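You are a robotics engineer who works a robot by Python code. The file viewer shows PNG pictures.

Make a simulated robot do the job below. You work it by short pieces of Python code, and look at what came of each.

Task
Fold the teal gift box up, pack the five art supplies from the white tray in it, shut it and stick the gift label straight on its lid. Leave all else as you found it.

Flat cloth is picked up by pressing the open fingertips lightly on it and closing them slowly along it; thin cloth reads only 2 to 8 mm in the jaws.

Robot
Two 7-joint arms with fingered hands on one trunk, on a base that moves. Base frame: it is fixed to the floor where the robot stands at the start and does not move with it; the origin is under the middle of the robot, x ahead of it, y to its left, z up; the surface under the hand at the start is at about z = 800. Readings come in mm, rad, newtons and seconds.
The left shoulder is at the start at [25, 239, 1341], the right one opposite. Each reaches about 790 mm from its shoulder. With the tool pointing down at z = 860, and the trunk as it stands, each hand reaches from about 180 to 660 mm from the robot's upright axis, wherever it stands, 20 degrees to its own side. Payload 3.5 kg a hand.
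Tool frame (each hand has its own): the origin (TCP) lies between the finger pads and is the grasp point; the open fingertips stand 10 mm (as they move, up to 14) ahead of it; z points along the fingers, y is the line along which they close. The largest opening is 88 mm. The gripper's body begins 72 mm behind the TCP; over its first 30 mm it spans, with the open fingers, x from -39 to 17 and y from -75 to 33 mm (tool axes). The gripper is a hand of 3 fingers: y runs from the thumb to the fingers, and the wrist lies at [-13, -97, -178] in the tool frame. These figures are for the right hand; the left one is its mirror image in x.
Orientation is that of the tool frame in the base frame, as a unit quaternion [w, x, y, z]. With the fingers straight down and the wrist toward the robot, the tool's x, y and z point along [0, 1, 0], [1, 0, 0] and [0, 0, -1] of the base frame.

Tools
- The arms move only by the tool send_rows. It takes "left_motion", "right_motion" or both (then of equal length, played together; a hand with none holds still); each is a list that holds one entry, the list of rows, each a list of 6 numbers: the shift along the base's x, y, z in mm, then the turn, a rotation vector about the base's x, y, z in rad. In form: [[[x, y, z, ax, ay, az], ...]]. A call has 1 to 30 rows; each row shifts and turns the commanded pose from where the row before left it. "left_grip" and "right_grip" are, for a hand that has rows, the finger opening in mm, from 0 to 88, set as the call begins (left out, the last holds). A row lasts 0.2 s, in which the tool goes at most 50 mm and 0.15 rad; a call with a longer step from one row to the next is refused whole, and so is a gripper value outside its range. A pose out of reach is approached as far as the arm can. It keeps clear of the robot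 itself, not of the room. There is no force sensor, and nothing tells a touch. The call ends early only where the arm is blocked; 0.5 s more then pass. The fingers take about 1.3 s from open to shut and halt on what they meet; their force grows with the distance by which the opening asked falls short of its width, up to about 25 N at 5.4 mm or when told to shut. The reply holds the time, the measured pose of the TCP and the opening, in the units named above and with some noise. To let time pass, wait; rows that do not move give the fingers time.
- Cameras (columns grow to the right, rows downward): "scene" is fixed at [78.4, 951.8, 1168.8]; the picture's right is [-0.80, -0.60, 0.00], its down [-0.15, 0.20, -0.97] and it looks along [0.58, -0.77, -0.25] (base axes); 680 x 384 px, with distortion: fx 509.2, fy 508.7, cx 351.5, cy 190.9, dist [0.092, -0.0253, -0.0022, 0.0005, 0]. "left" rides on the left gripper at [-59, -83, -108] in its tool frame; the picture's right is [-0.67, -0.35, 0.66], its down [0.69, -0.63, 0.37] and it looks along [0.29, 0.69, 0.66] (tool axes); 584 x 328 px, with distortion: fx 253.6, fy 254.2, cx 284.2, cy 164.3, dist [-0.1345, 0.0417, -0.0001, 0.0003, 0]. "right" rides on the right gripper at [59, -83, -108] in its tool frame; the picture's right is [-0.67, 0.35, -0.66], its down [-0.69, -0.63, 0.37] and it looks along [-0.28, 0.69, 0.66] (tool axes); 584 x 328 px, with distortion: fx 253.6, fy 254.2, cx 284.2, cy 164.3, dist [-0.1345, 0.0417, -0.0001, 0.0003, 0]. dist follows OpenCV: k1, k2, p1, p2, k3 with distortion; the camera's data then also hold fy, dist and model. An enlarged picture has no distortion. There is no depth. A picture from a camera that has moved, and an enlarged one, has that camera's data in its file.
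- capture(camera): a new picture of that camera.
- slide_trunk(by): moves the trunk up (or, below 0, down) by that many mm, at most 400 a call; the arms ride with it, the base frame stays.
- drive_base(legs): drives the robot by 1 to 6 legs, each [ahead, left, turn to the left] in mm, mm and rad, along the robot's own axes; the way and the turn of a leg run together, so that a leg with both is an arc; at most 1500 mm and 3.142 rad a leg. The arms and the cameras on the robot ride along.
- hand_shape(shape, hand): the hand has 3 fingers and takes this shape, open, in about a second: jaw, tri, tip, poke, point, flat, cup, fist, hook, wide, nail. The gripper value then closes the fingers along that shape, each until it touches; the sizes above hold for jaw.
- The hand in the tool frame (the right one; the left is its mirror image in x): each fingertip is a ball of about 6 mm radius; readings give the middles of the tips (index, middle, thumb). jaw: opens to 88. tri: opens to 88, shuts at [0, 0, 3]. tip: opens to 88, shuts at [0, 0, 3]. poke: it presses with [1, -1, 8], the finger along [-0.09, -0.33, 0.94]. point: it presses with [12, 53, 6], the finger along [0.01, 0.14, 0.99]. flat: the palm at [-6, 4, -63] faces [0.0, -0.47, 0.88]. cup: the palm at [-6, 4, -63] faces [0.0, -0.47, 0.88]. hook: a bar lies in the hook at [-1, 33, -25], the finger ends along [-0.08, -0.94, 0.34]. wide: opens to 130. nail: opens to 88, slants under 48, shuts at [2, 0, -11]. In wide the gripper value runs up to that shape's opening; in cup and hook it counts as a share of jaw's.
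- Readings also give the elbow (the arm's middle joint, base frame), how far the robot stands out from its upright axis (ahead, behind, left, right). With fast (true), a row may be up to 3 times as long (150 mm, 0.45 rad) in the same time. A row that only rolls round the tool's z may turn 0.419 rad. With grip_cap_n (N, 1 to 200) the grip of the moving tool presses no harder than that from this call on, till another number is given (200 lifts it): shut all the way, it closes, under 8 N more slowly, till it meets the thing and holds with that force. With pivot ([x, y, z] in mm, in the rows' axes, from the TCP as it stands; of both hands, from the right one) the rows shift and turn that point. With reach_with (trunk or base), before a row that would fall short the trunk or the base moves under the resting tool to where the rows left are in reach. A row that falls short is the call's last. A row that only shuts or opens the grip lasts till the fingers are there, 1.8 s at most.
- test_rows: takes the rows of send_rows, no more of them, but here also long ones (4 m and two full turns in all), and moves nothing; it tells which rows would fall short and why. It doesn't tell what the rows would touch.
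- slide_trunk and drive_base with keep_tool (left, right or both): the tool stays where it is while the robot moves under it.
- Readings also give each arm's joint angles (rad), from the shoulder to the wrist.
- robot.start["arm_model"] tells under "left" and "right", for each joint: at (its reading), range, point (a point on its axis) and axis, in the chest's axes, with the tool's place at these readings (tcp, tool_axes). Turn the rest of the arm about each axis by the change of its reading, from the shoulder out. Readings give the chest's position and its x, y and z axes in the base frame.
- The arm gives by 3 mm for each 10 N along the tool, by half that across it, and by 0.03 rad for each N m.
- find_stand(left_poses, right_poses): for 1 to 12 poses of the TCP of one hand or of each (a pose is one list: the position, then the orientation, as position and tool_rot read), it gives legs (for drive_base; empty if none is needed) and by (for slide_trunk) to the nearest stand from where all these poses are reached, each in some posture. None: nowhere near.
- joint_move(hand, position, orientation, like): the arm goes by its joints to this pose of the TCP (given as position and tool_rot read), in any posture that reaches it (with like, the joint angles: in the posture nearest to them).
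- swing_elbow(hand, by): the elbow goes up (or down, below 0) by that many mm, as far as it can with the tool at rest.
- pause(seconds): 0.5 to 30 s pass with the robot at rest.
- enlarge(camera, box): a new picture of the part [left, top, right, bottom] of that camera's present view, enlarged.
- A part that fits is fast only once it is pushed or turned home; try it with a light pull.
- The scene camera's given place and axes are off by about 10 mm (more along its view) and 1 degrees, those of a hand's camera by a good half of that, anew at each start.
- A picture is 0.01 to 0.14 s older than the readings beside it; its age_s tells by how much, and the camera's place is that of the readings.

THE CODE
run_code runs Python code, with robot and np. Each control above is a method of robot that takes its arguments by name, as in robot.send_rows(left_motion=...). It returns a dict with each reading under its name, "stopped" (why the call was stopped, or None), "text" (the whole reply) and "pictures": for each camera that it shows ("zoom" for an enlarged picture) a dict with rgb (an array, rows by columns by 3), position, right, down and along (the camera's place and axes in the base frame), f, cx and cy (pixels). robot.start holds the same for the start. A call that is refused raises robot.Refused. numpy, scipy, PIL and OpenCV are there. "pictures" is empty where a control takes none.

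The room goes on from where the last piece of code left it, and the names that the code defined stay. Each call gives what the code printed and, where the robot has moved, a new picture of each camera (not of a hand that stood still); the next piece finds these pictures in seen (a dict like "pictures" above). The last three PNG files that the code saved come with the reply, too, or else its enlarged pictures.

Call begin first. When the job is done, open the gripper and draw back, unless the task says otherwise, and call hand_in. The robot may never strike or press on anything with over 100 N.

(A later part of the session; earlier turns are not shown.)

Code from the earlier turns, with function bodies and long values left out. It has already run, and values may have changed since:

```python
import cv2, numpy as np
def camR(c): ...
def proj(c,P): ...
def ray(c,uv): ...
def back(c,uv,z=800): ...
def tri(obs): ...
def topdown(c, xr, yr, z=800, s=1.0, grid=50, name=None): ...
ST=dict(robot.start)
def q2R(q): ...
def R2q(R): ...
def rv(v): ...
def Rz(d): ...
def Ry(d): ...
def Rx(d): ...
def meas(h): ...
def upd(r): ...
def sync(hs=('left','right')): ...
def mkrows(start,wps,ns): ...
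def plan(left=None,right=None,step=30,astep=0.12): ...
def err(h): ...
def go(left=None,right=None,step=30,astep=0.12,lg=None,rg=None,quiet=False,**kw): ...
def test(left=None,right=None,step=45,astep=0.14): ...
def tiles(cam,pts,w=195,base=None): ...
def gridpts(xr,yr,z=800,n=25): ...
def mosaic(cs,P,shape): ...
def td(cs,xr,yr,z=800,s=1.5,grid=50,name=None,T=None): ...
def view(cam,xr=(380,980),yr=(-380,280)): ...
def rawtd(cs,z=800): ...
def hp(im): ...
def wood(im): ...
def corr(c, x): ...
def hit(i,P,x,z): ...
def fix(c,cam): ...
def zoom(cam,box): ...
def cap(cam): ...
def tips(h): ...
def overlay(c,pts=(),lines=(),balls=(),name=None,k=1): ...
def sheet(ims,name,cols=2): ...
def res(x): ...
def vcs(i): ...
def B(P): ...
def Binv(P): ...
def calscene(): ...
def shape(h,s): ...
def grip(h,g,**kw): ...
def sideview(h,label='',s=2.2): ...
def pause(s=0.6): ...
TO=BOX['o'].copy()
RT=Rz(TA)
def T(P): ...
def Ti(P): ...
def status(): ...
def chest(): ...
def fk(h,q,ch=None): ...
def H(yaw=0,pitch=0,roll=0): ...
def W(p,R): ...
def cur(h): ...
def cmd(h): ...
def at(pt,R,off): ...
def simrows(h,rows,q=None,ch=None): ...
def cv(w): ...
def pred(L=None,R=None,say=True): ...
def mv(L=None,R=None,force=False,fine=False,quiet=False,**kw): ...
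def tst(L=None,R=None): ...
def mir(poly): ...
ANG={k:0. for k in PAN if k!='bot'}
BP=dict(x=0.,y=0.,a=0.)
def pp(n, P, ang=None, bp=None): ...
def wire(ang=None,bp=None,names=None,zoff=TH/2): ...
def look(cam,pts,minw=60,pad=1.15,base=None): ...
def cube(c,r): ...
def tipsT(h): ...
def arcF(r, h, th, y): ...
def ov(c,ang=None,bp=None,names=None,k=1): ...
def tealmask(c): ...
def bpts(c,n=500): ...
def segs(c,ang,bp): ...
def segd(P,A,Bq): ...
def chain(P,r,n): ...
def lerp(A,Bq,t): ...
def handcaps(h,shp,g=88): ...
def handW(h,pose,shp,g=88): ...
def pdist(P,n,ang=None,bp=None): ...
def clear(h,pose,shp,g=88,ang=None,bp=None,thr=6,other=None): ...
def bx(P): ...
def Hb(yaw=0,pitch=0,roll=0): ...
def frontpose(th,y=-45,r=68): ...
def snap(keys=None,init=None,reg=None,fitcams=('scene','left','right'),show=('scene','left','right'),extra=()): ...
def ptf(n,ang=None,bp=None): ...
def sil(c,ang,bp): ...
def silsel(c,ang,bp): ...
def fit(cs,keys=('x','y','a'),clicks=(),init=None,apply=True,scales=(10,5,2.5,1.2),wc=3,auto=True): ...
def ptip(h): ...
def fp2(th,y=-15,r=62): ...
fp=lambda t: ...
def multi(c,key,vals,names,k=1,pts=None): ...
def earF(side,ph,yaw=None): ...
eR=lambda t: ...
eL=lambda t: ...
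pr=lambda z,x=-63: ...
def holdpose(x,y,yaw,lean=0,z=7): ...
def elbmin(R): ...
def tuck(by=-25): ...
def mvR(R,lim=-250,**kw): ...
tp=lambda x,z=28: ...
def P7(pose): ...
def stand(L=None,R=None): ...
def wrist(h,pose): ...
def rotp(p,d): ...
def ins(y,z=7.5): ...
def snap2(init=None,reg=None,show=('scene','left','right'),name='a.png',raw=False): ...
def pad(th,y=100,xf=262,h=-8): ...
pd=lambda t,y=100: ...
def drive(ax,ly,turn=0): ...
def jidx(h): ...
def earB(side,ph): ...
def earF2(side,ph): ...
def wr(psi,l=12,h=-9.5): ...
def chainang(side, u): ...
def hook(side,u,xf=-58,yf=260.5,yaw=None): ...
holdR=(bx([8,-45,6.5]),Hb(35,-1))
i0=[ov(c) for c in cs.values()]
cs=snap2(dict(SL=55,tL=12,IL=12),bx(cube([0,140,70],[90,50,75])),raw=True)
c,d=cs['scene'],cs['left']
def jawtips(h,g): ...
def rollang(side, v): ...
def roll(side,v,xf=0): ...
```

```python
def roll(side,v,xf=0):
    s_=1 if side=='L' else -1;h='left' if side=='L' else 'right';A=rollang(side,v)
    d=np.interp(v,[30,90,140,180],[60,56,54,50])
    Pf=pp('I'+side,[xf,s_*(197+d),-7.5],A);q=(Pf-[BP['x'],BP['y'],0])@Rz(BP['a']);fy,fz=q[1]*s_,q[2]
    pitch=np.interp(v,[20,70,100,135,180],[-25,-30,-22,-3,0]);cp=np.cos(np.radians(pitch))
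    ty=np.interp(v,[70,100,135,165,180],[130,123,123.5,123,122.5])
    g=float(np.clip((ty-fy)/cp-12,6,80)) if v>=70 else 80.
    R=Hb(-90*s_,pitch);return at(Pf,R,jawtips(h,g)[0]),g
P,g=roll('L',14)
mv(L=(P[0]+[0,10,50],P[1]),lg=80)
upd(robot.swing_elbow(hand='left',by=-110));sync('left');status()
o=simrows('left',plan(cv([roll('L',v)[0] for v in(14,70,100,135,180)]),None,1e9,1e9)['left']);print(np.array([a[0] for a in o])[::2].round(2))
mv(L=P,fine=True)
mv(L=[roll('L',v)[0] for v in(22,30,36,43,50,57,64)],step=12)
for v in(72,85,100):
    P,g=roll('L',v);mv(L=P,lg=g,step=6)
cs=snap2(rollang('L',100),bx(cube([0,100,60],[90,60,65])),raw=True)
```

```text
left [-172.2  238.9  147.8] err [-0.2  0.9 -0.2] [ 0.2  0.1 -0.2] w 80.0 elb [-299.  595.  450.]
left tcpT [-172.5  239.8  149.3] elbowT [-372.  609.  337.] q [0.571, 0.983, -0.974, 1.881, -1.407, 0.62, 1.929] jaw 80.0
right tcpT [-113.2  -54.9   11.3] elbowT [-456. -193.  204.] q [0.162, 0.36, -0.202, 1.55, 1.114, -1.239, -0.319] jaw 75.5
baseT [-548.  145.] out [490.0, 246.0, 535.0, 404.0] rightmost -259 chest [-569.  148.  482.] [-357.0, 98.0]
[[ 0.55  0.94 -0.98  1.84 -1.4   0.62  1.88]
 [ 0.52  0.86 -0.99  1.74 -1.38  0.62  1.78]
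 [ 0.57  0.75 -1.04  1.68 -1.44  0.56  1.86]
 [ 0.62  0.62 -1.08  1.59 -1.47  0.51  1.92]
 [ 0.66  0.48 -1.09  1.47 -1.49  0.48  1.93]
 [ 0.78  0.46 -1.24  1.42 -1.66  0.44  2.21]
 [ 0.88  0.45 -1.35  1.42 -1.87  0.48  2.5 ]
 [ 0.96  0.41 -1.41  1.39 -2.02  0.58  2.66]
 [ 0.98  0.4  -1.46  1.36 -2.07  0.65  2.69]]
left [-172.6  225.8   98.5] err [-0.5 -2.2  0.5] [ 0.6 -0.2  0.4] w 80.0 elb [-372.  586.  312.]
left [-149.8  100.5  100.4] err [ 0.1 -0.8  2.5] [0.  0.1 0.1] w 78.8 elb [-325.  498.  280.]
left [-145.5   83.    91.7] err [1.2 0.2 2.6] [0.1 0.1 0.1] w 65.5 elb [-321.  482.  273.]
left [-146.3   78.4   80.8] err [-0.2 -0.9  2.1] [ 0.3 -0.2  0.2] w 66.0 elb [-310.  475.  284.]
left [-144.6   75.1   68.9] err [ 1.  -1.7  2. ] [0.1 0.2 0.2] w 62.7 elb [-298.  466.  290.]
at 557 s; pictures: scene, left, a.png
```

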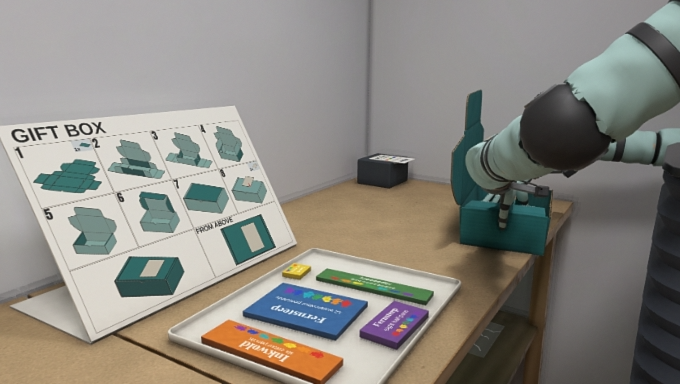

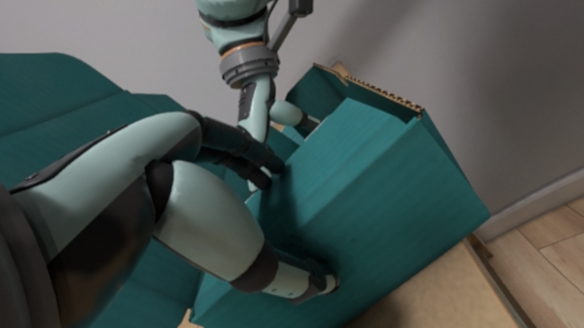

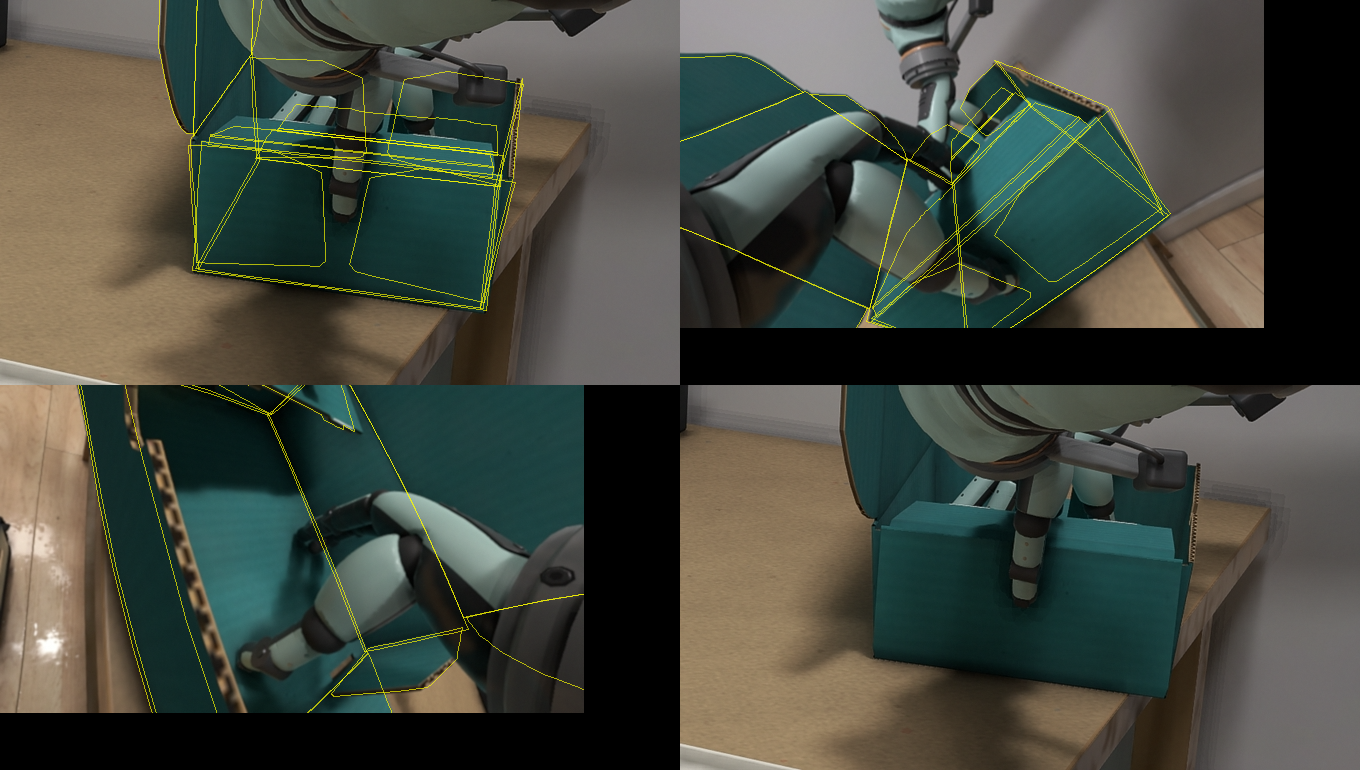

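```python
for v in(112,124,136,148,160):
    P,g=roll('L',v);mv(L=P,lg=g,step=5);
print(ST['left_fingertips'])
cs=snap2(rollang('L',160),bx(cube([0,100,60],[90,60,65])),raw=True)
```

```text
left [-145.    78.6   60.7] err [0.8 1.1 1.1] [ 0.3 -0.1  0.2] w 51.1 elb [-284.  457.  304.]
left [-146.2   78.    53.1] err [-0.1 -1.3  0.3] [ 0.2 -0.1  0.2] w 52.2 elb [-276.  446.  312.]
left [-144.8   81.2   48.4] err [ 1.8 -1.   2.1] [0.1 0.1 0.2] w 43.4 elb [-264.  433.  321.]
left [-145.9   86.3   41.1] err [1.4 0.2 2.3] [ 0.3 -0.   0.3] w 32.3 elb [-262.  432.  319.]
left [-147.5   90.3   37.9] err [ 0.5 -0.4  4.5] [ 0.1 -0.   0.3] w 24.1 elb [-264.  435.  320.]
[[-5.3, 14.5, 2.5], [7.9, 16.1, 2.3], [-0.6, -16.4, 1.1]]
at 563 s; pictures: scene, left, a.png
```

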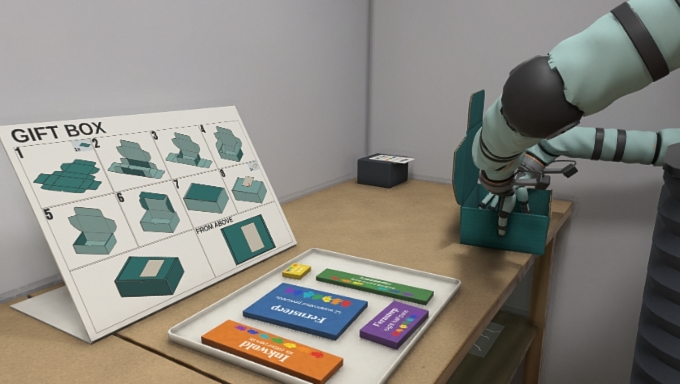

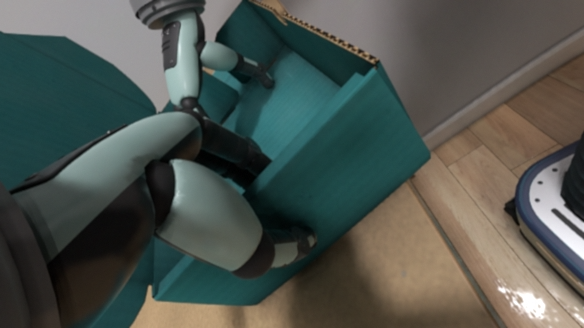

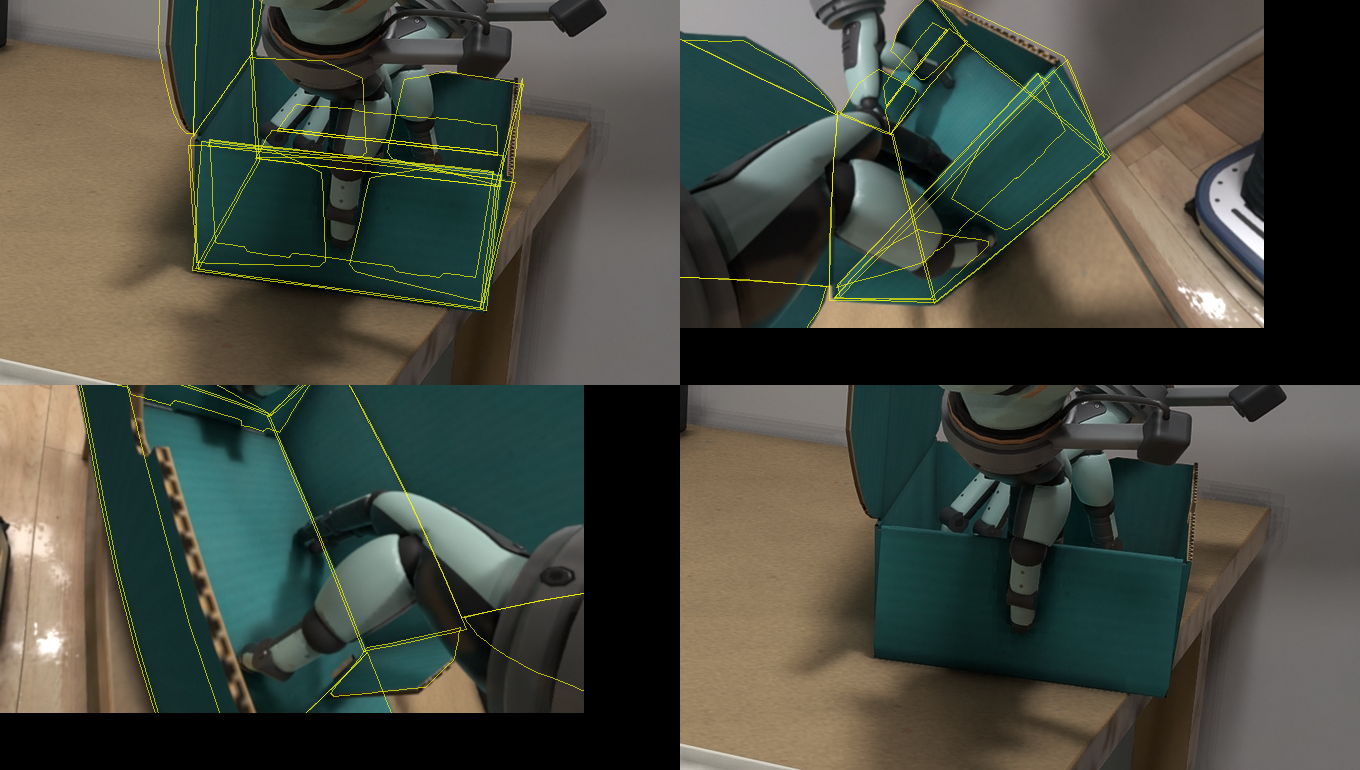

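```python
status()
import inspect
print(ANG, BP)
cs={c:cap(c) for c in ('scene','left','right')}
from PIL import Image
for k,c in cs.items():
    Image.fromarray(c['rgb']).save(f'/tmp/{k}.png')
```

```text
left tcpT [-147.5   90.3   37.9] elbowT [-264.  435.  320.] q [0.955, 0.389, -1.398, 1.368, -2.11, 0.693, 2.679] jaw 24.1
right tcpT [-113.3  -55.1   11.3] elbowT [-454. -192.  203.] q [0.162, 0.36, -0.202, 1.552, 1.114, -1.239, -0.318] jaw 74.8
baseT [-548.  146.] out [490.0, 246.0, 353.0, 404.0] rightmost -258 chest [-567.  148.  482.] [-357.0, 98.0]
{'F': 83, 'B': 83, 'lid': 5, 'tuck': 0.0, 'eFL': 88, 'eBL': 89, 'wL': -7, 'SL': 90.0, 'tL': 80.0, 'IL': 80.0, 'eFR': 85, 'eBR': 90, 'wR': 0.0, 'SR': 0.0, 'tR': 0.0, 'IR': 0.0} {'x': -128.3, 'y': -11, 'a': 9.9, 'p': 0, 'z': 0}
at 565 s; pictures: scene.png, left.png, right.png
```

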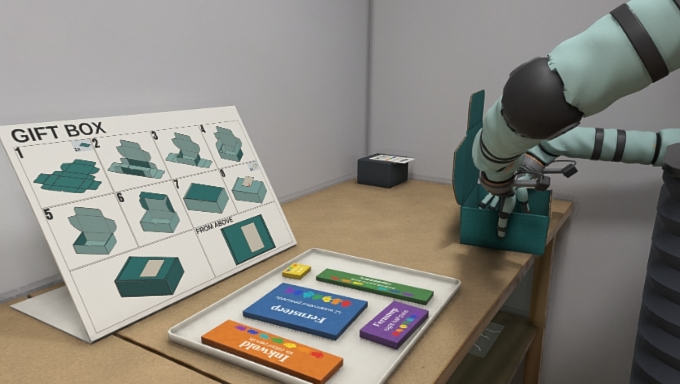

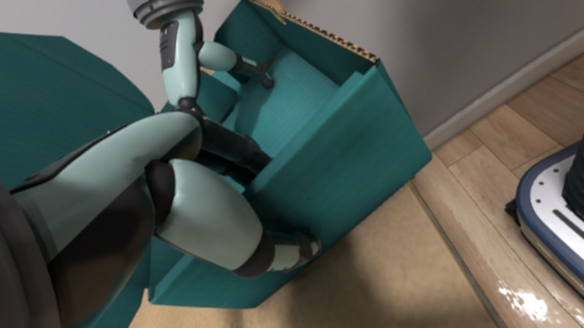

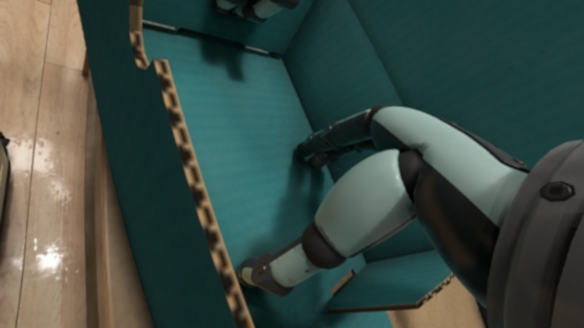

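```python
z=zoom('right',[100,0,340,135]);z2=look('scene',bx(cube([0,60,40],[100,80,45])))
sheet([z,z2],'a.png',cols=2)
for v in (160,170,180):
    P,g=roll('L',v);print(v,P[0].round(1),g)
print(tipsT('left'))
```

```text
160 [-148.1   90.6   33.4] 27.224907877136737
170 [-148.8   94.7   30.5] 18.452014376795614
180 [-149.5   98.8   29. ] 9.400000000000006
[[-150.167   75.015   35.72 ]
 [-136.894   75.779   35.967]
 [-151.01   106.282   36.433]]
at 567 s; pictures: a.png
```

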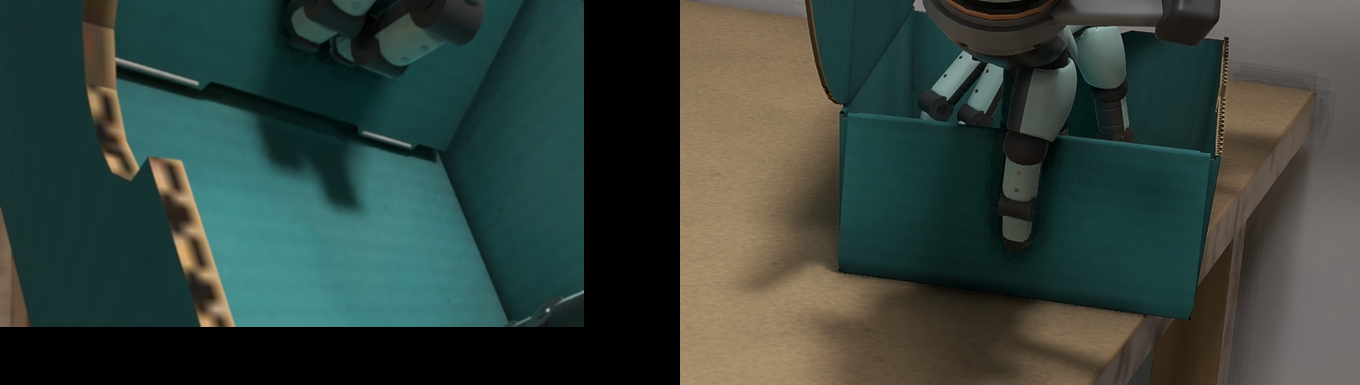

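```python
P,g=roll('L',170); mv(L=P,lg=g,step=5)
z=zoom('right',[100,0,340,135])
P,g=roll('L',180); mv(L=P,lg=g,step=5)
z3=zoom('right',[100,0,340,135]);z2=look('scene',bx(cube([0,60,40],[100,80,45])))
sheet([z,z3,z2],'a.png',cols=2)
```

```text
left [-148.3   92.7   34. ] err [ 0.5 -2.   3.5] [0.2 0.  0.2] w 21.7 elb [-268.  434.  320.]
left [-147.9   94.4   33.5] err [ 1.6 -4.4  4.5] [-0.1 -0.5 -0.1] w 20.6 elb [-265.  435.  319.]
at 571 s; pictures: scene, left, a.png
```

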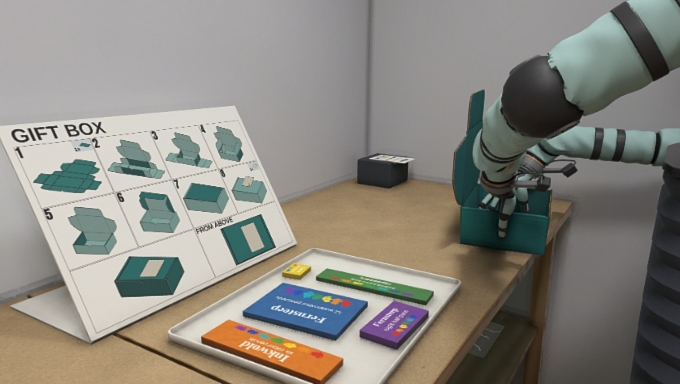

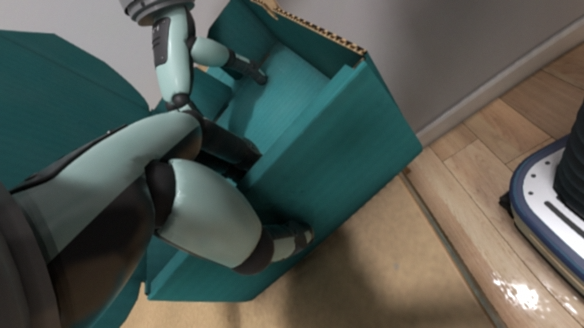

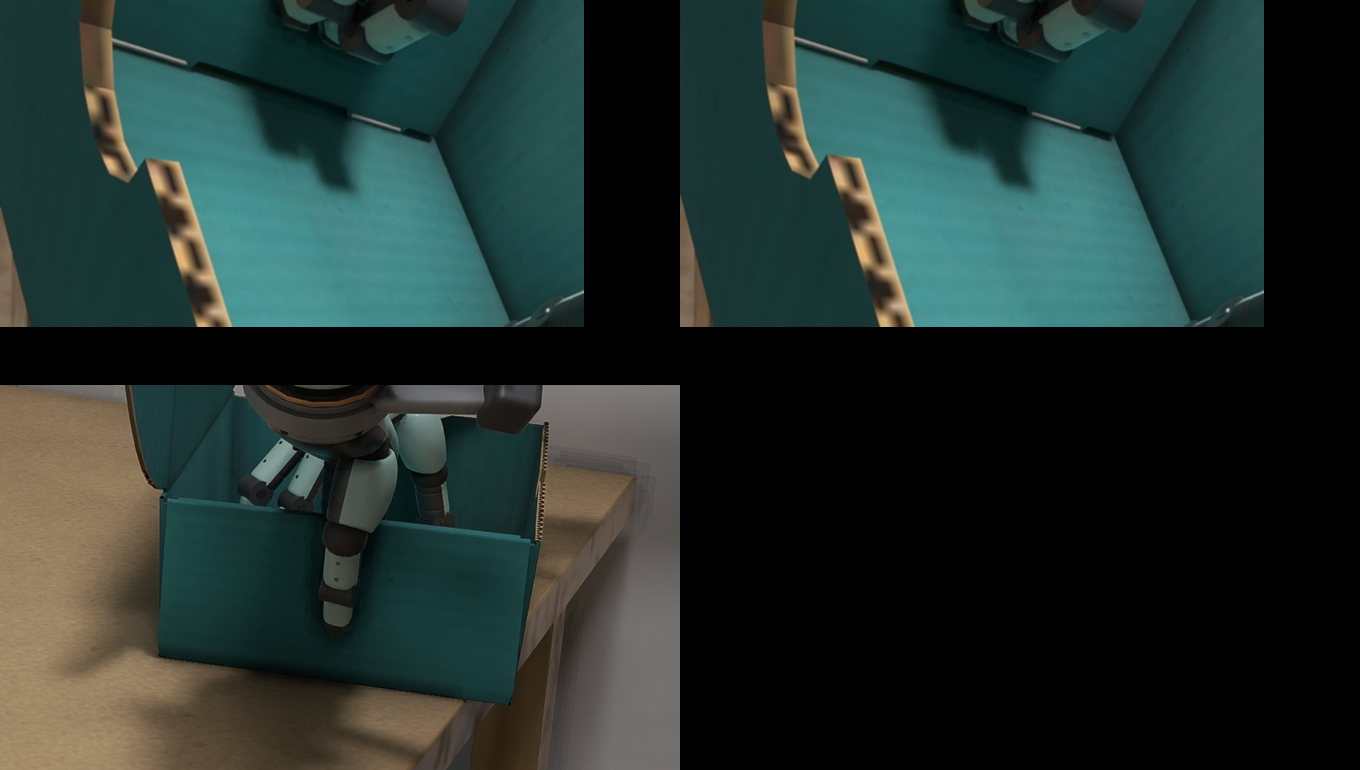

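```python
za=zoom('right',[200,20,320,88]);zb=zoom('right',[130,0,250,68])
ANG.update(rollang('L',168))
c=cap('right');c2=cap('left')
zz=zoom('right',[100,0,340,135])
sheet([za,zb,ov(zz),ov(c2)],'a.png',cols=2)
print(tipsT('left'))
```

```text
[[-148.956   77.8     29.92 ]
 [-135.961   79.449   31.822]
 [-149.41   106.655   32.767]]
at 573 s; pictures: a.png
```

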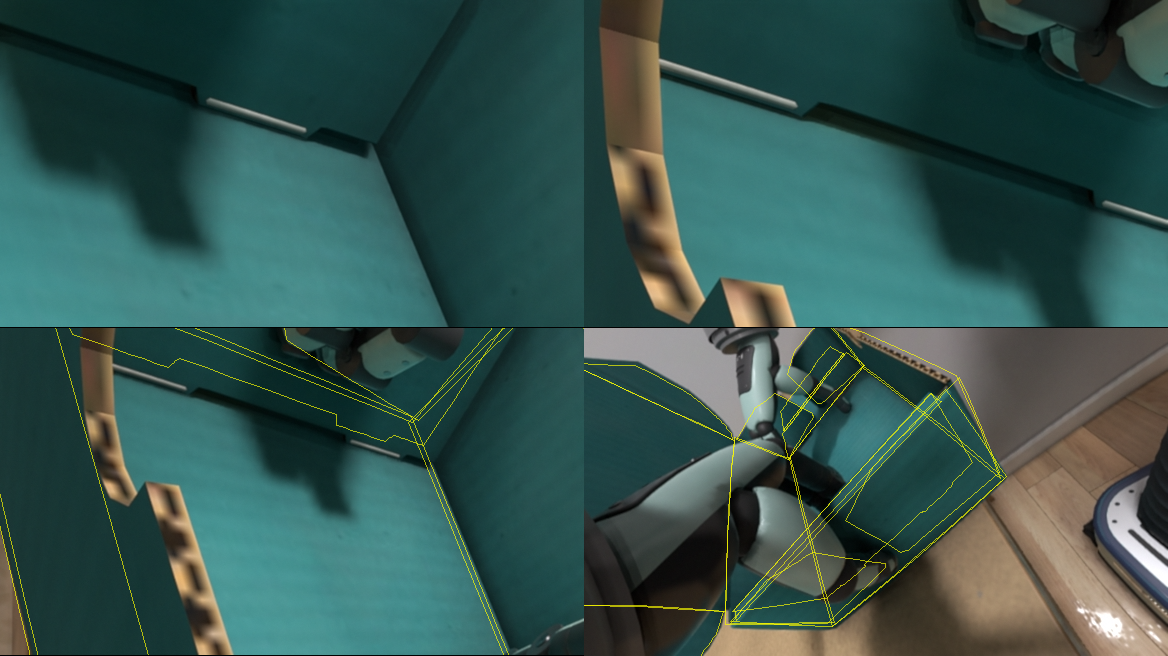

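```python
def bxi(P): return (np.array(P)-[BP['x'],BP['y'],0])@Rz(BP['a'])
for c_,uv in ((za,(207,103)),(za,(305,131)),(za,(374,150)),(zb,(212,105)),(za,(444,325))):
    for z in (3,4.5):
        print(uv,z,bxi(Ti(back(c_,uv,TO[2]+z))).round(1),end='   ')
    print()
print([bxi(t).round(1) for t in tipsT('left')])
zl=zoom('left',[300,40,420,108]);zl2=zoom('left',[120,240,240,308])
sheet([zl,zl2,ov(zl),ov(zl2)],'a.png',cols=2)
```

```text
(207, 103) 3 [[32.6 88.   3. ]]   (207, 103) 4.5 [[30.9 86.2  4.5]]   
(305, 131) 3 [[56.9 88.9  3. ]]   (305, 131) 4.5 [[54.8 87.1  4.5]]   
(374, 150) 3 [[76.9 89.9  3. ]]   (374, 150) 4.5 [[74.6 88.1  4.5]]   
(212, 105) 3 [[-25.7  88.4   3. ]]   (212, 105) 4.5 [[-26.7  86.6   4.5]]   
(444, 325) 3 [[76.4 47.8  3. ]]   (444, 325) 4.5 [[74.1 46.5  4.5]]   
[array([-5.1, 91. , 29.9]), array([ 8. , 90.4, 31.8]), array([ -0.6, 119.5,  32.8])]
at 575 s; pictures: a.png
```

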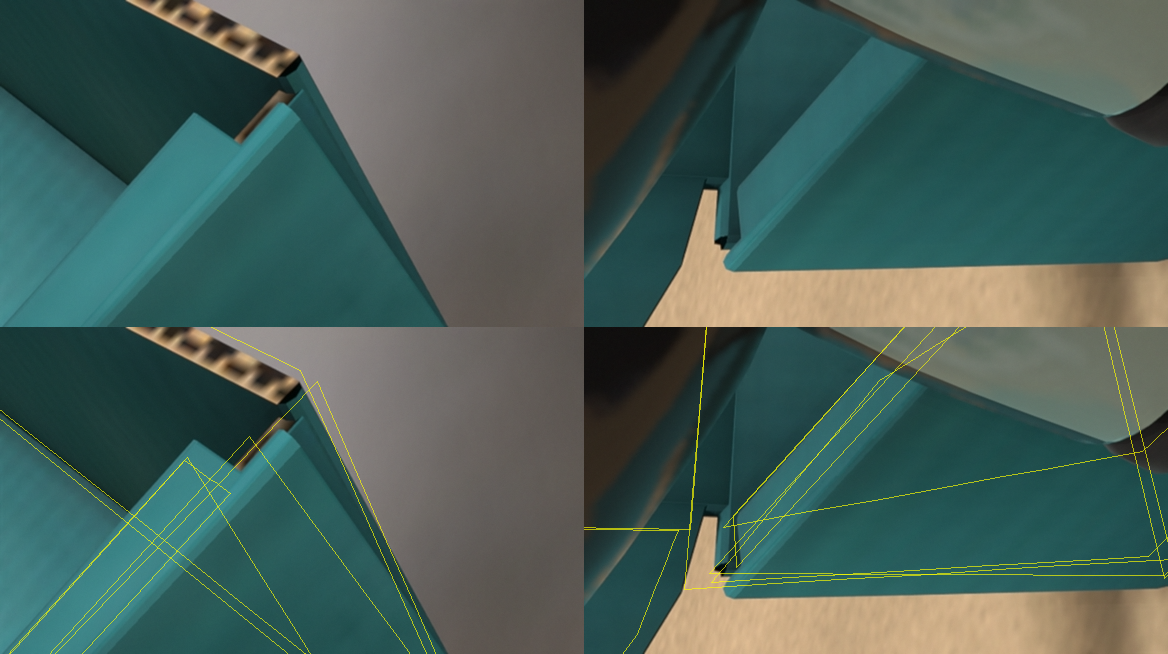

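```python
P,g=roll('L',180)
ims=[]
for dz in (3,6,8):
    mv(L=(P[0]+[0,0,dz],P[1]),lg=0,step=2);pause(0.5);print(ST['left_gripper_width'],err('left')[0]@RT)
    ims.append(zoom('right',[100,0,340,135]))
sheet(ims,'a.png',cols=2)
```

```text
left [-148.6   96.4   33.3] err [ 0.9 -2.4  1.3] [ 0.4 -0.2  0.3] w 8.3 elb [-262.  437.  321.]
7.7 [ 1.22  -2.008  1.5  ]
left [-148.7   97.7   35.8] err [ 0.8 -1.1  0.8] [ 0.4 -0.2  0.3] w 7.3 elb [-265.  437.  324.]
7.3 [ 0.803 -1.162  0.8  ]
left [-149.9   96.9   38.5] err [-0.4 -1.8  1.5] [ 0.3 -0.2  0. ] w 7.2 elb [-266.  438.  321.]
7.2 [ 0.326 -0.912  0.7  ]
at 581 s; pictures: scene, left, a.png
```

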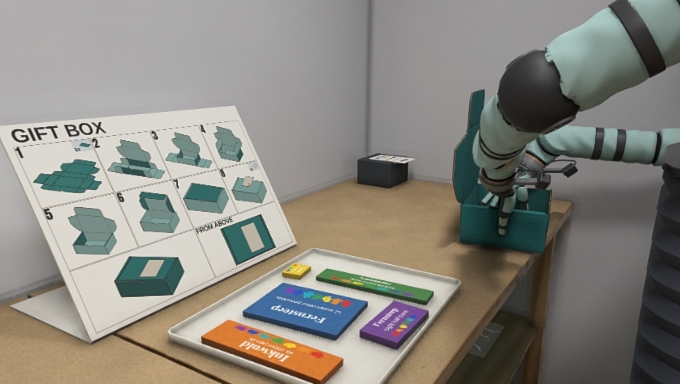

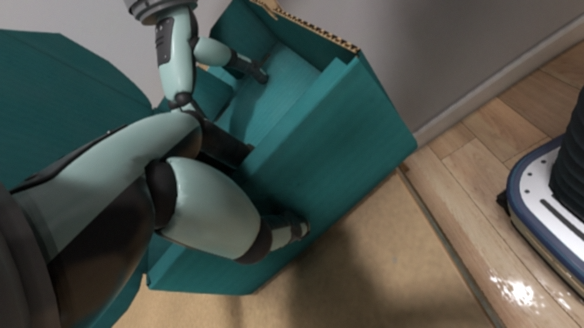

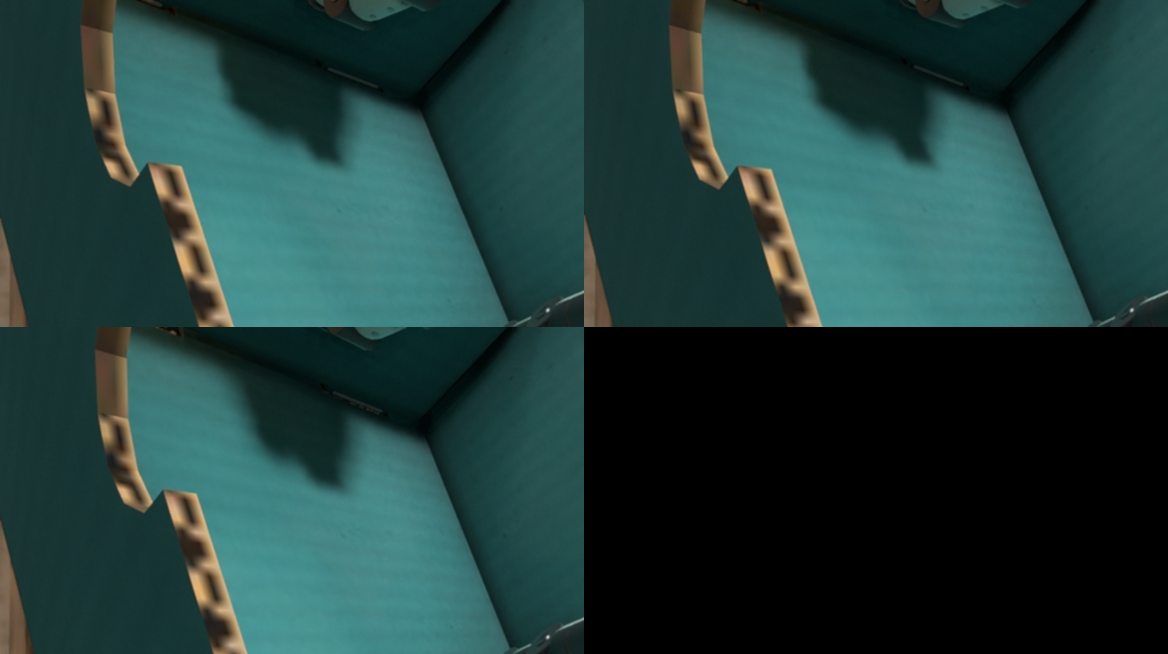

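```python
mv(L=(P[0]+[0,-1,3],P[1]),step=2)
z0=zoom('right',[130,0,340,118])
mv(L=(P[0]+[0,-1,3.5],P[1]),lg=30,step=2);pause(1)
z1=zoom('right',[130,0,340,118])
mv(L=(P[0]+[0,-1,4],P[1]),lg=60,step=2);pause(1)
z2=zoom('right',[130,0,340,118]);z3=zoom('right',[230,10,320,61])
sheet([z0,z1,z2,z3],'a.png',cols=2)
```

```text
left [-149.4   98.    34.2] err [0.1 0.2 2.2] [ 0.2 -0.3  0. ] w 7.3 elb [-264.  438.  323.]
left [-149.8   97.6   34.3] err [-0.3 -0.1  1.8] [ 0.3 -0.3  0. ] w 29.9 elb [-264.  438.  323.]
left [-150.4   96.1   35.4] err [-0.9 -1.7  2.4] [ 0.3 -0.4  0.3] w 58.0 elb [-264.  438.  323.]
at 589 s; pictures: scene, left, a.png
```

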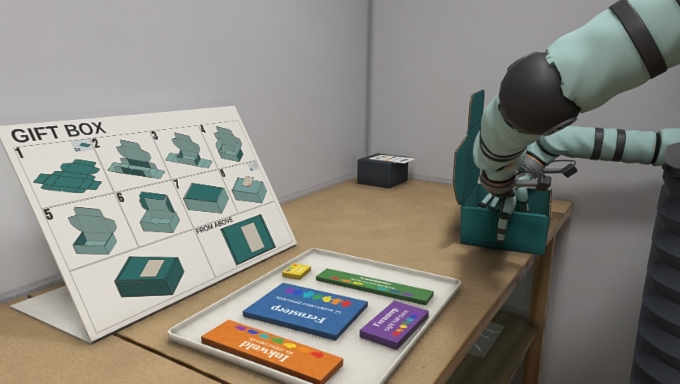

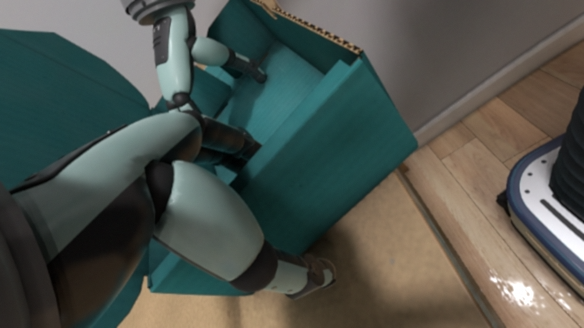

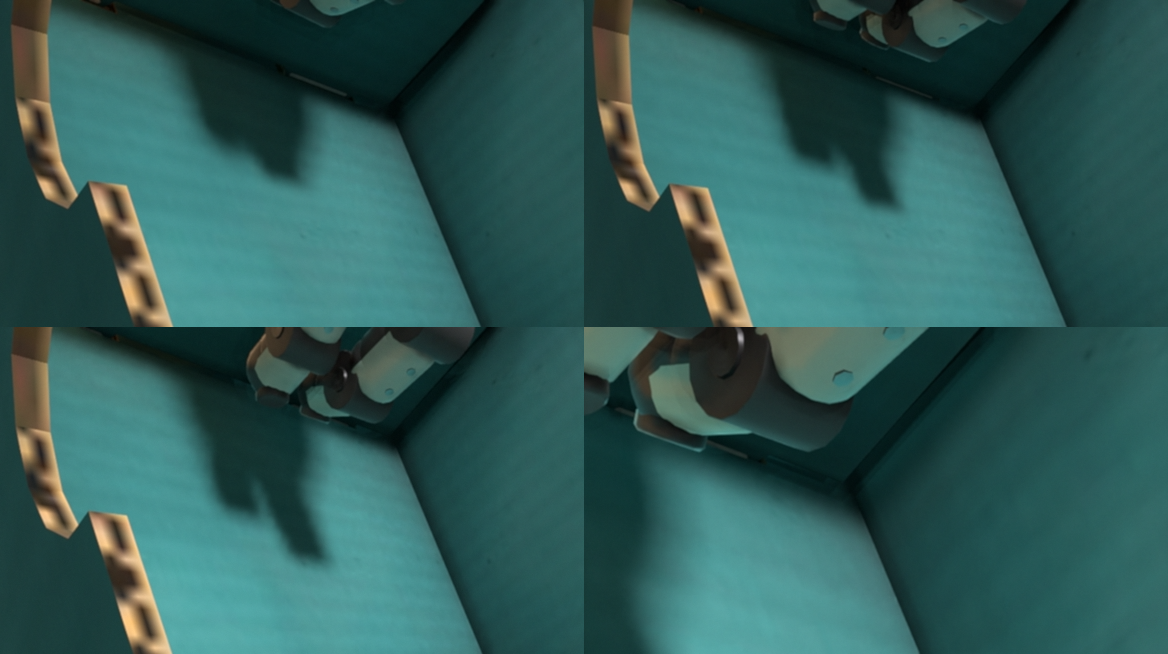

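```python
ANG.update(SL=90,tL=90,IL=90)
print([j['range'] for j in robot.start['arm_model']['left']['joints']] if 'joints' in robot.start['arm_model']['left'] else robot.start['arm_model']['left'])
```

```text
{'at': [0.71576, 0.28013, -0.4119, 1.72945, 0.91246, -2.06385, 1.3282], 'range': [[-1.15192, 2.96706], [-0.40143, 2.56563], [-2.56563, 2.56563], [0.03491, 2.51327], [-2.86234, 2.86234], [-2.86234, 2.86234], [-3.00197, 3.00197]], 'point': [[37.3, 173.9, 1.1], [50.4, 239.9, 5.7], [109.8, 258.3, -59.8], [268.2, 284.9, -199.3], [342.5, 234.5, -165.5], [453.8, 120.4, -54.2], [487.3, 120.4, -97.9]], 'axis': [[0.0006, -0.9555, -0.2948], [0.7533, -0.1935, 0.6286], [-0.6576, -0.2034, 0.7254], [-0.3131, -0.8021, -0.5086], [-0.5727, 0.5867, -0.5726], [-0.9713, -0.2082, -0.1154], [-0.6093, 0.0005, 0.793]], 'slides': [False, False, False, False, False, False, False], 'tcp': [552.3, 107.7, -231.1], 'tool_axes': [[-0.0001, 1.0, -0.0007], [1.0, 0.0001, 0.0093], [0.0093, -0.0007, -1.0]]}
at 589 s; pictures: none, as the robot has not moved
```

```python
p0,R0_=cmd('left');gL=bxi(p0);print(gL, BP)
def held(bp,loc=gL,R=R0_,a0=BP['a']):
    return (np.array([bp[0],bp[1],0])+Rz(bp[2])@loc, Rz(bp[2]-a0)@R)
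for tgt in ((-110,80,-10),(-100,100,-30),(-90,110,-45),(-80,110,-70),(-80,110,-90)):
    W=[held(np.array([BP['x'],BP['y'],BP['a']])*(1-t)+np.array(tgt)*t) for t in np.linspace(0.1,1,10)]
    print(tgt,W[-1][0].round());pred(L=W)
```

```text
[ -2.172 110.815  33.   ] {'x': -128.3, 'y': -11, 'a': 9.9, 'p': 0, 'z': 0}
(-110, 80, -10) [-93. 190.  33.]
pred left elbow end [-258.  455.  340.] min y 441.0 min z 327.0 q [ 1.    0.48 -1.35  1.08 -1.52  0.98  1.59] short 0.0 
(-100, 100, -30) [-46. 197.  33.]
pred left elbow end [-301.  214.  354.] min y 214.0 min z 330.0 q [ 1.21 -0.33 -1.52  0.03 -1.45  2.07  0.04] short 245.3 FLAG
(-90, 110, -45) [-13. 190.  33.]
pred left elbow end [-304.  167.  572.] min y 167.0 min z 294.0 q [ 2.22 -0.4   2.57  0.03 -2.69  2.86  3.  ] short 823.0 FLAG
(-80, 110, -70) [ 23. 150.  33.]
pred left elbow end [-672.  657.  525.] min y 132.0 min z 328.0 q [-1.09  1.31  2.02  2.51 -2.86  2.22 -2.1 ] short 1053.0 FLAG
(-80, 110, -90) [ 31. 112.  33.]
pred left elbow end [-539.  648.  388.] min y 133.0 min z 193.0 q [2.97 2.57 2.57 0.41 2.14 0.42 3.  ] short 1178.4 FLAG
at 589 s; pictures: none, as the robot has not moved
```

```python
def bpose(bp,loc,yaw=0,pitch=0): return (np.array([bp[0],bp[1],0])+Rz(bp[2])@np.array(loc,float), H(bp[2]+yaw,pitch))
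b0=np.array([BP['x'],BP['y'],BP['a']])
up=(p0+[0,0,90],R0_)
for b1 in ((-110,100,-60),(-110,100,-75),(-110,100,-90)):
    b1=np.array(b1,float)
    W=[up,bpose(b0,[-79,25,120]),bpose(b0,[-79,25,45])]+[bpose(b0*(1-t)+b1*t,[-79,25,45]) for t in np.linspace(0.1,1,10)]
    print(b1);pred(L=W[:3]);pred(L=W)
```

```text
[-110.  100.  -60.]
pred left elbow end [-500.  368.  181.] min y 368.0 min z 181.0 q [ 0.07  0.02 -0.97  2.08 -2.86  1.59  3.  ] short 265.2 FLAG
pred left elbow end [-323.  504.  284.] min y 368.0 min z 181.0 q [ 0.68  0.57 -1.09  1.61 -2.56  0.93  2.92] short 265.2 FLAG
[-110.  100.  -75.]
pred left elbow end [-500.  368.  181.] min y 368.0 min z 181.0 q [ 0.07  0.02 -0.97  2.08 -2.86  1.59  3.  ] short 265.2 FLAG
pred left elbow end [-284.  494.  324.] min y 368.0 min z 181.0 q [ 0.88  0.58 -1.25  1.42 -2.04  0.78  2.49] short 265.2 FLAG
[-110.  100.  -90.]
pred left elbow end [-500.  368.  181.] min y 368.0 min z 181.0 q [ 0.07  0.02 -0.97  2.08 -2.86  1.59  3.  ] short 265.2 FLAG
pred left elbow end [-269.  462.  327.] min y 368.0 min z 181.0 q [ 0.93  0.48 -1.21  1.17 -1.75  0.96  1.89] short 265.2 FLAG
at 589 s; pictures: none, as the robot has not moved
```

```python
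p0,R0_=cmd('left')
mv(L=[(p0+[0,0,40],R0_),(p0+[0,0,90],R0_)],step=15)
W=[(np.array([-200,230,170.]),H(-70,0)),(np.array([-200,370,230.]),H(-60,0))]
pred(L=W);mv(L=W)
p,R=cmd('right');print(p)
for z in (30,60,100,130): print(z,clear('right',(p+[0,0,z],R),'jaw',80))
pred(R=(p+[0,0,120],R))
```

```text
left [-147.7   97.6  124.1] err [ 1.8 -0.2  1.1] [ 0.3 -0.4  0.3] w 58.0 elb [-249.  459.  362.]
pred left elbow end [-414.  671.  496.] min y 485.0 min z 366.0 q [ 0.82  1.53 -1.08  2.29 -1.89  0.75  2.86] short 0.0 
left [-201.5  369.   233. ] err [-1.5 -1.   3. ] [0.1 0.1 0.1] w 58.0 elb [-430.  672.  430.]
[-112.359  -55.26     6.5  ]
30 
60 
100 
130 
pred right elbow end [-436. -222.  225.] min y -222.0 min z 207.0 q [ 0.23  0.48 -0.16  1.88  1.29 -1.59  0.07] short 0.0
at 596 s; pictures: scene, left
```

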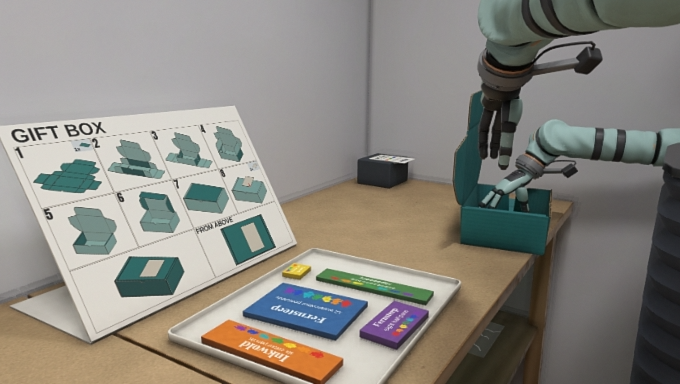

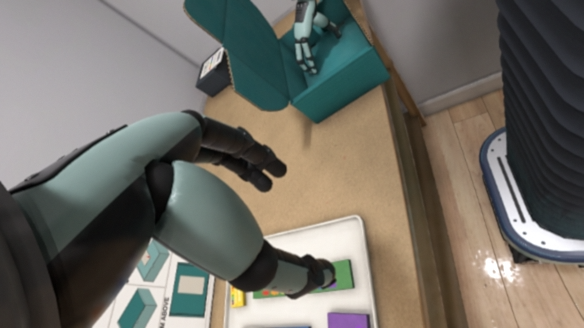

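```python
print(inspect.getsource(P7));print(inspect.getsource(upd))
def jm(h,pose,like):
    v=P7(pose);r=upd(robot.joint_move(hand=h,position=list(v[:3]),orientation=list(v[3:]),like=like));sync();print(r.get('stopped'));status();return r
jm('left',(np.array([-200,370,230.]),H(-40,0)),[0.7,0.6,-0.6,1.9,1.0,-1.4,0.5])
```

```text
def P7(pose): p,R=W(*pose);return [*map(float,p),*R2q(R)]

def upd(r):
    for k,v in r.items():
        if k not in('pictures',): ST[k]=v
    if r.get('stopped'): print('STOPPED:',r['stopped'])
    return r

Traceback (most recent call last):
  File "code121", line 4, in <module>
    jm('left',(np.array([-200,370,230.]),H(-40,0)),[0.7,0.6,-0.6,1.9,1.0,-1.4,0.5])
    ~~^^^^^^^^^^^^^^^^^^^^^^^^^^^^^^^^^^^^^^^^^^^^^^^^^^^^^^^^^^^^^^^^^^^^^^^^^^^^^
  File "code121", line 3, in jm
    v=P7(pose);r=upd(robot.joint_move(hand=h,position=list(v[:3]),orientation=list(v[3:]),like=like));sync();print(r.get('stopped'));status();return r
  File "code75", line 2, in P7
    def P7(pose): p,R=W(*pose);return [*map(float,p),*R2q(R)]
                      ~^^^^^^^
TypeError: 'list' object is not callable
at 596 s; pictures: none, as the robot has not moved
```

```python
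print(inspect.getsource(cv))
def W(p,R): return (T(p),RT@R)
tp=(np.array([-200,370,230.]),H(-40,0))
print(cv(tp),W(*tp))
import types
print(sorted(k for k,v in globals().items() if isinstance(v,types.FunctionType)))
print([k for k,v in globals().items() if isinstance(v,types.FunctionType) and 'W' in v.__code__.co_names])
gl=set()
for k,v in list(globals().items()):
    if isinstance(v,types.FunctionType) and v.__globals__ is globals():
        def names(co):
            s=set(co.co_names)
            for c in co.co_consts:
                if isinstance(c,types.CodeType): s|=names(c)
            return s
        gl|={n for n in names(v.__code__) if n in globals() and not isinstance(globals()[n],(types.FunctionType,types.ModuleType))}
print(sorted(gl))
```

```text
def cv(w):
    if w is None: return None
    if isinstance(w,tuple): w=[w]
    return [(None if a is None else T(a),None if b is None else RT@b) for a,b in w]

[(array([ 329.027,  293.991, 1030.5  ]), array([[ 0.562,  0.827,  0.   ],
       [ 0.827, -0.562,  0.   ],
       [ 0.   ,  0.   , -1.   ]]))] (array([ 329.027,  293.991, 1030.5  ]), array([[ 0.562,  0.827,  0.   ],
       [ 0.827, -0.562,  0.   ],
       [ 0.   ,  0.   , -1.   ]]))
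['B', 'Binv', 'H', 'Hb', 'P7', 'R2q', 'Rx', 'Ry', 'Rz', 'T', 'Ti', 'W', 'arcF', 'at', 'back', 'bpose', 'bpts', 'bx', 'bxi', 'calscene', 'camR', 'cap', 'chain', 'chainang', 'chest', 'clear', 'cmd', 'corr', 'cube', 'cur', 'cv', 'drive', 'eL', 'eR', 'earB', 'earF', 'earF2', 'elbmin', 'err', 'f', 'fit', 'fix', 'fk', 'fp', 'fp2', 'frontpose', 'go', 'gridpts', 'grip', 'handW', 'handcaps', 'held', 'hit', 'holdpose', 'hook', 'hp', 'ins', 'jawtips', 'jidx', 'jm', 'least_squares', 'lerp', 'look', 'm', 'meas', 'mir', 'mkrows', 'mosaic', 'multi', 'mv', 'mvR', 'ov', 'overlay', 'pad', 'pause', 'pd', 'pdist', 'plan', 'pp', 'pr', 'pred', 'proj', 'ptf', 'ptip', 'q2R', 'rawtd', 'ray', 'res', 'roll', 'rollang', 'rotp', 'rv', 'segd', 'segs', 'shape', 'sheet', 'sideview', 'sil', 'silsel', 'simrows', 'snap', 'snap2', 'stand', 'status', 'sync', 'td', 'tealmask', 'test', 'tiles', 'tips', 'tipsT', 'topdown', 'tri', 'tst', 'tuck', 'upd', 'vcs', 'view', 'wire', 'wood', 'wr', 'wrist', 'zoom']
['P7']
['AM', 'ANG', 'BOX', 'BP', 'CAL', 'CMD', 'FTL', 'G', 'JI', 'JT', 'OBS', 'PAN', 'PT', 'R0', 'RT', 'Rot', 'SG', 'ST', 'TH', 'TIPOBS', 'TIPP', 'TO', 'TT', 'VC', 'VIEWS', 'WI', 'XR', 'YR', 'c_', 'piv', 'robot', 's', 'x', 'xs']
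at 596 s; pictures: none, as the robot has not moved
```

```python
jm('left',tp,[0.7,0.6,-0.6,1.9,1.0,-1.4,0.5])
p,R=cmd('right')
mvR([(p+[0,0,15],R),(p+[0,0,110],R)],step=20)
```

```text
None
left tcpT [-200.1  369.7  229.8] elbowT [-456.  643.  339.] q [0.201, 1.072, -0.278, 2.374, 1.442, -1.456, 0.642] jaw 58.1
right tcpT [-112.1  -54.5    9.7] elbowT [-457. -192.  207.] q [0.164, 0.358, -0.202, 1.543, 1.114, -1.234, -0.325] jaw 75.3
baseT [-548.  145.] out [490.0, 246.0, 575.0, 403.0] rightmost -258 chest [-567.  149.  484.] [-357.0, 98.0]
right [-114.1  -55.3  115.3] err [-2.  -0.7 -4.4] [-0.1  0.3  0. ] w 81.6 elb [-440. -224.  222.]
at 605 s; pictures: scene, right, left
```

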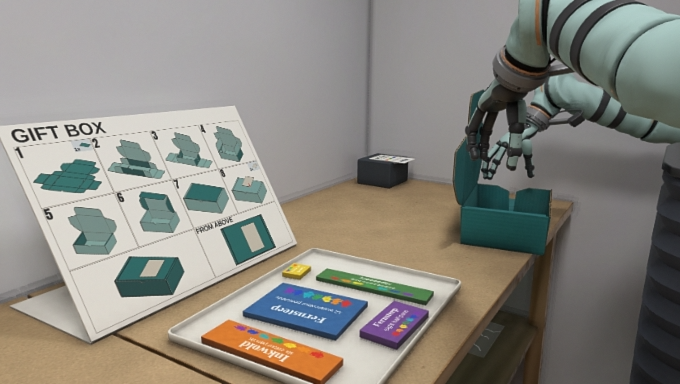

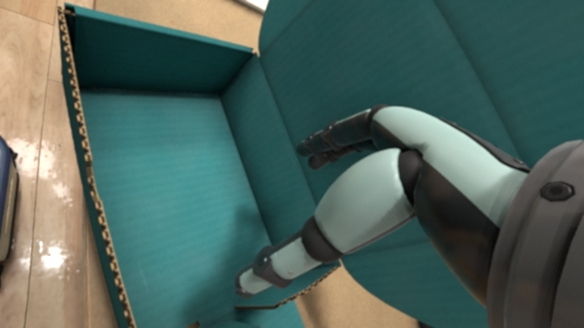

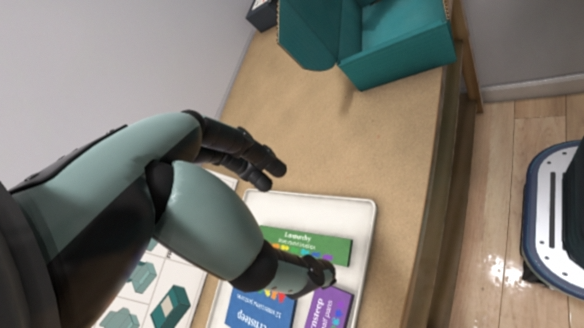

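```python
drive(-70,30,0);status()
mvR([(np.array([-280,-60,150.]),H(35,-5)),(np.array([-350,-90,150.]),H(25,-10))])
mv(L=[(np.array([-250,200,190.]),H(-20,0)),(np.array([-235,90,170.]),H(0,0))])
cs=snap2()
```

```text
left tcpT [-273.5  403.3  231.3] elbowT [-530.  679.  340.] q [0.204, 1.073, -0.276, 2.374, 1.447, -1.456, 0.644] jaw 58.1
right tcpT [-185.   -21.2  115.8] elbowT [-510. -189.  219.] q [0.218, 0.471, -0.18, 1.848, 1.258, -1.553, 0.037] jaw 81.6
baseT [-619.  178.] out [488.0, 265.0, 576.0, 437.0] rightmost -259 chest [-641.  180.  481.] [-357.0, 98.0]
right [-348.2  -91.7  150.3] err [ 1.8 -1.7  0.3] [ 0.1 -0.1 -0.3] w 81.6 elb [-734. -189.  240.]
left [-232.8   86.4  169.2] err [ 2.2 -3.6 -0.8] [ 0.4  0.1 -0.1] w 58.1 elb [-407.  358.  249.]
at 614 s; pictures: scene, right, left, a.png
```

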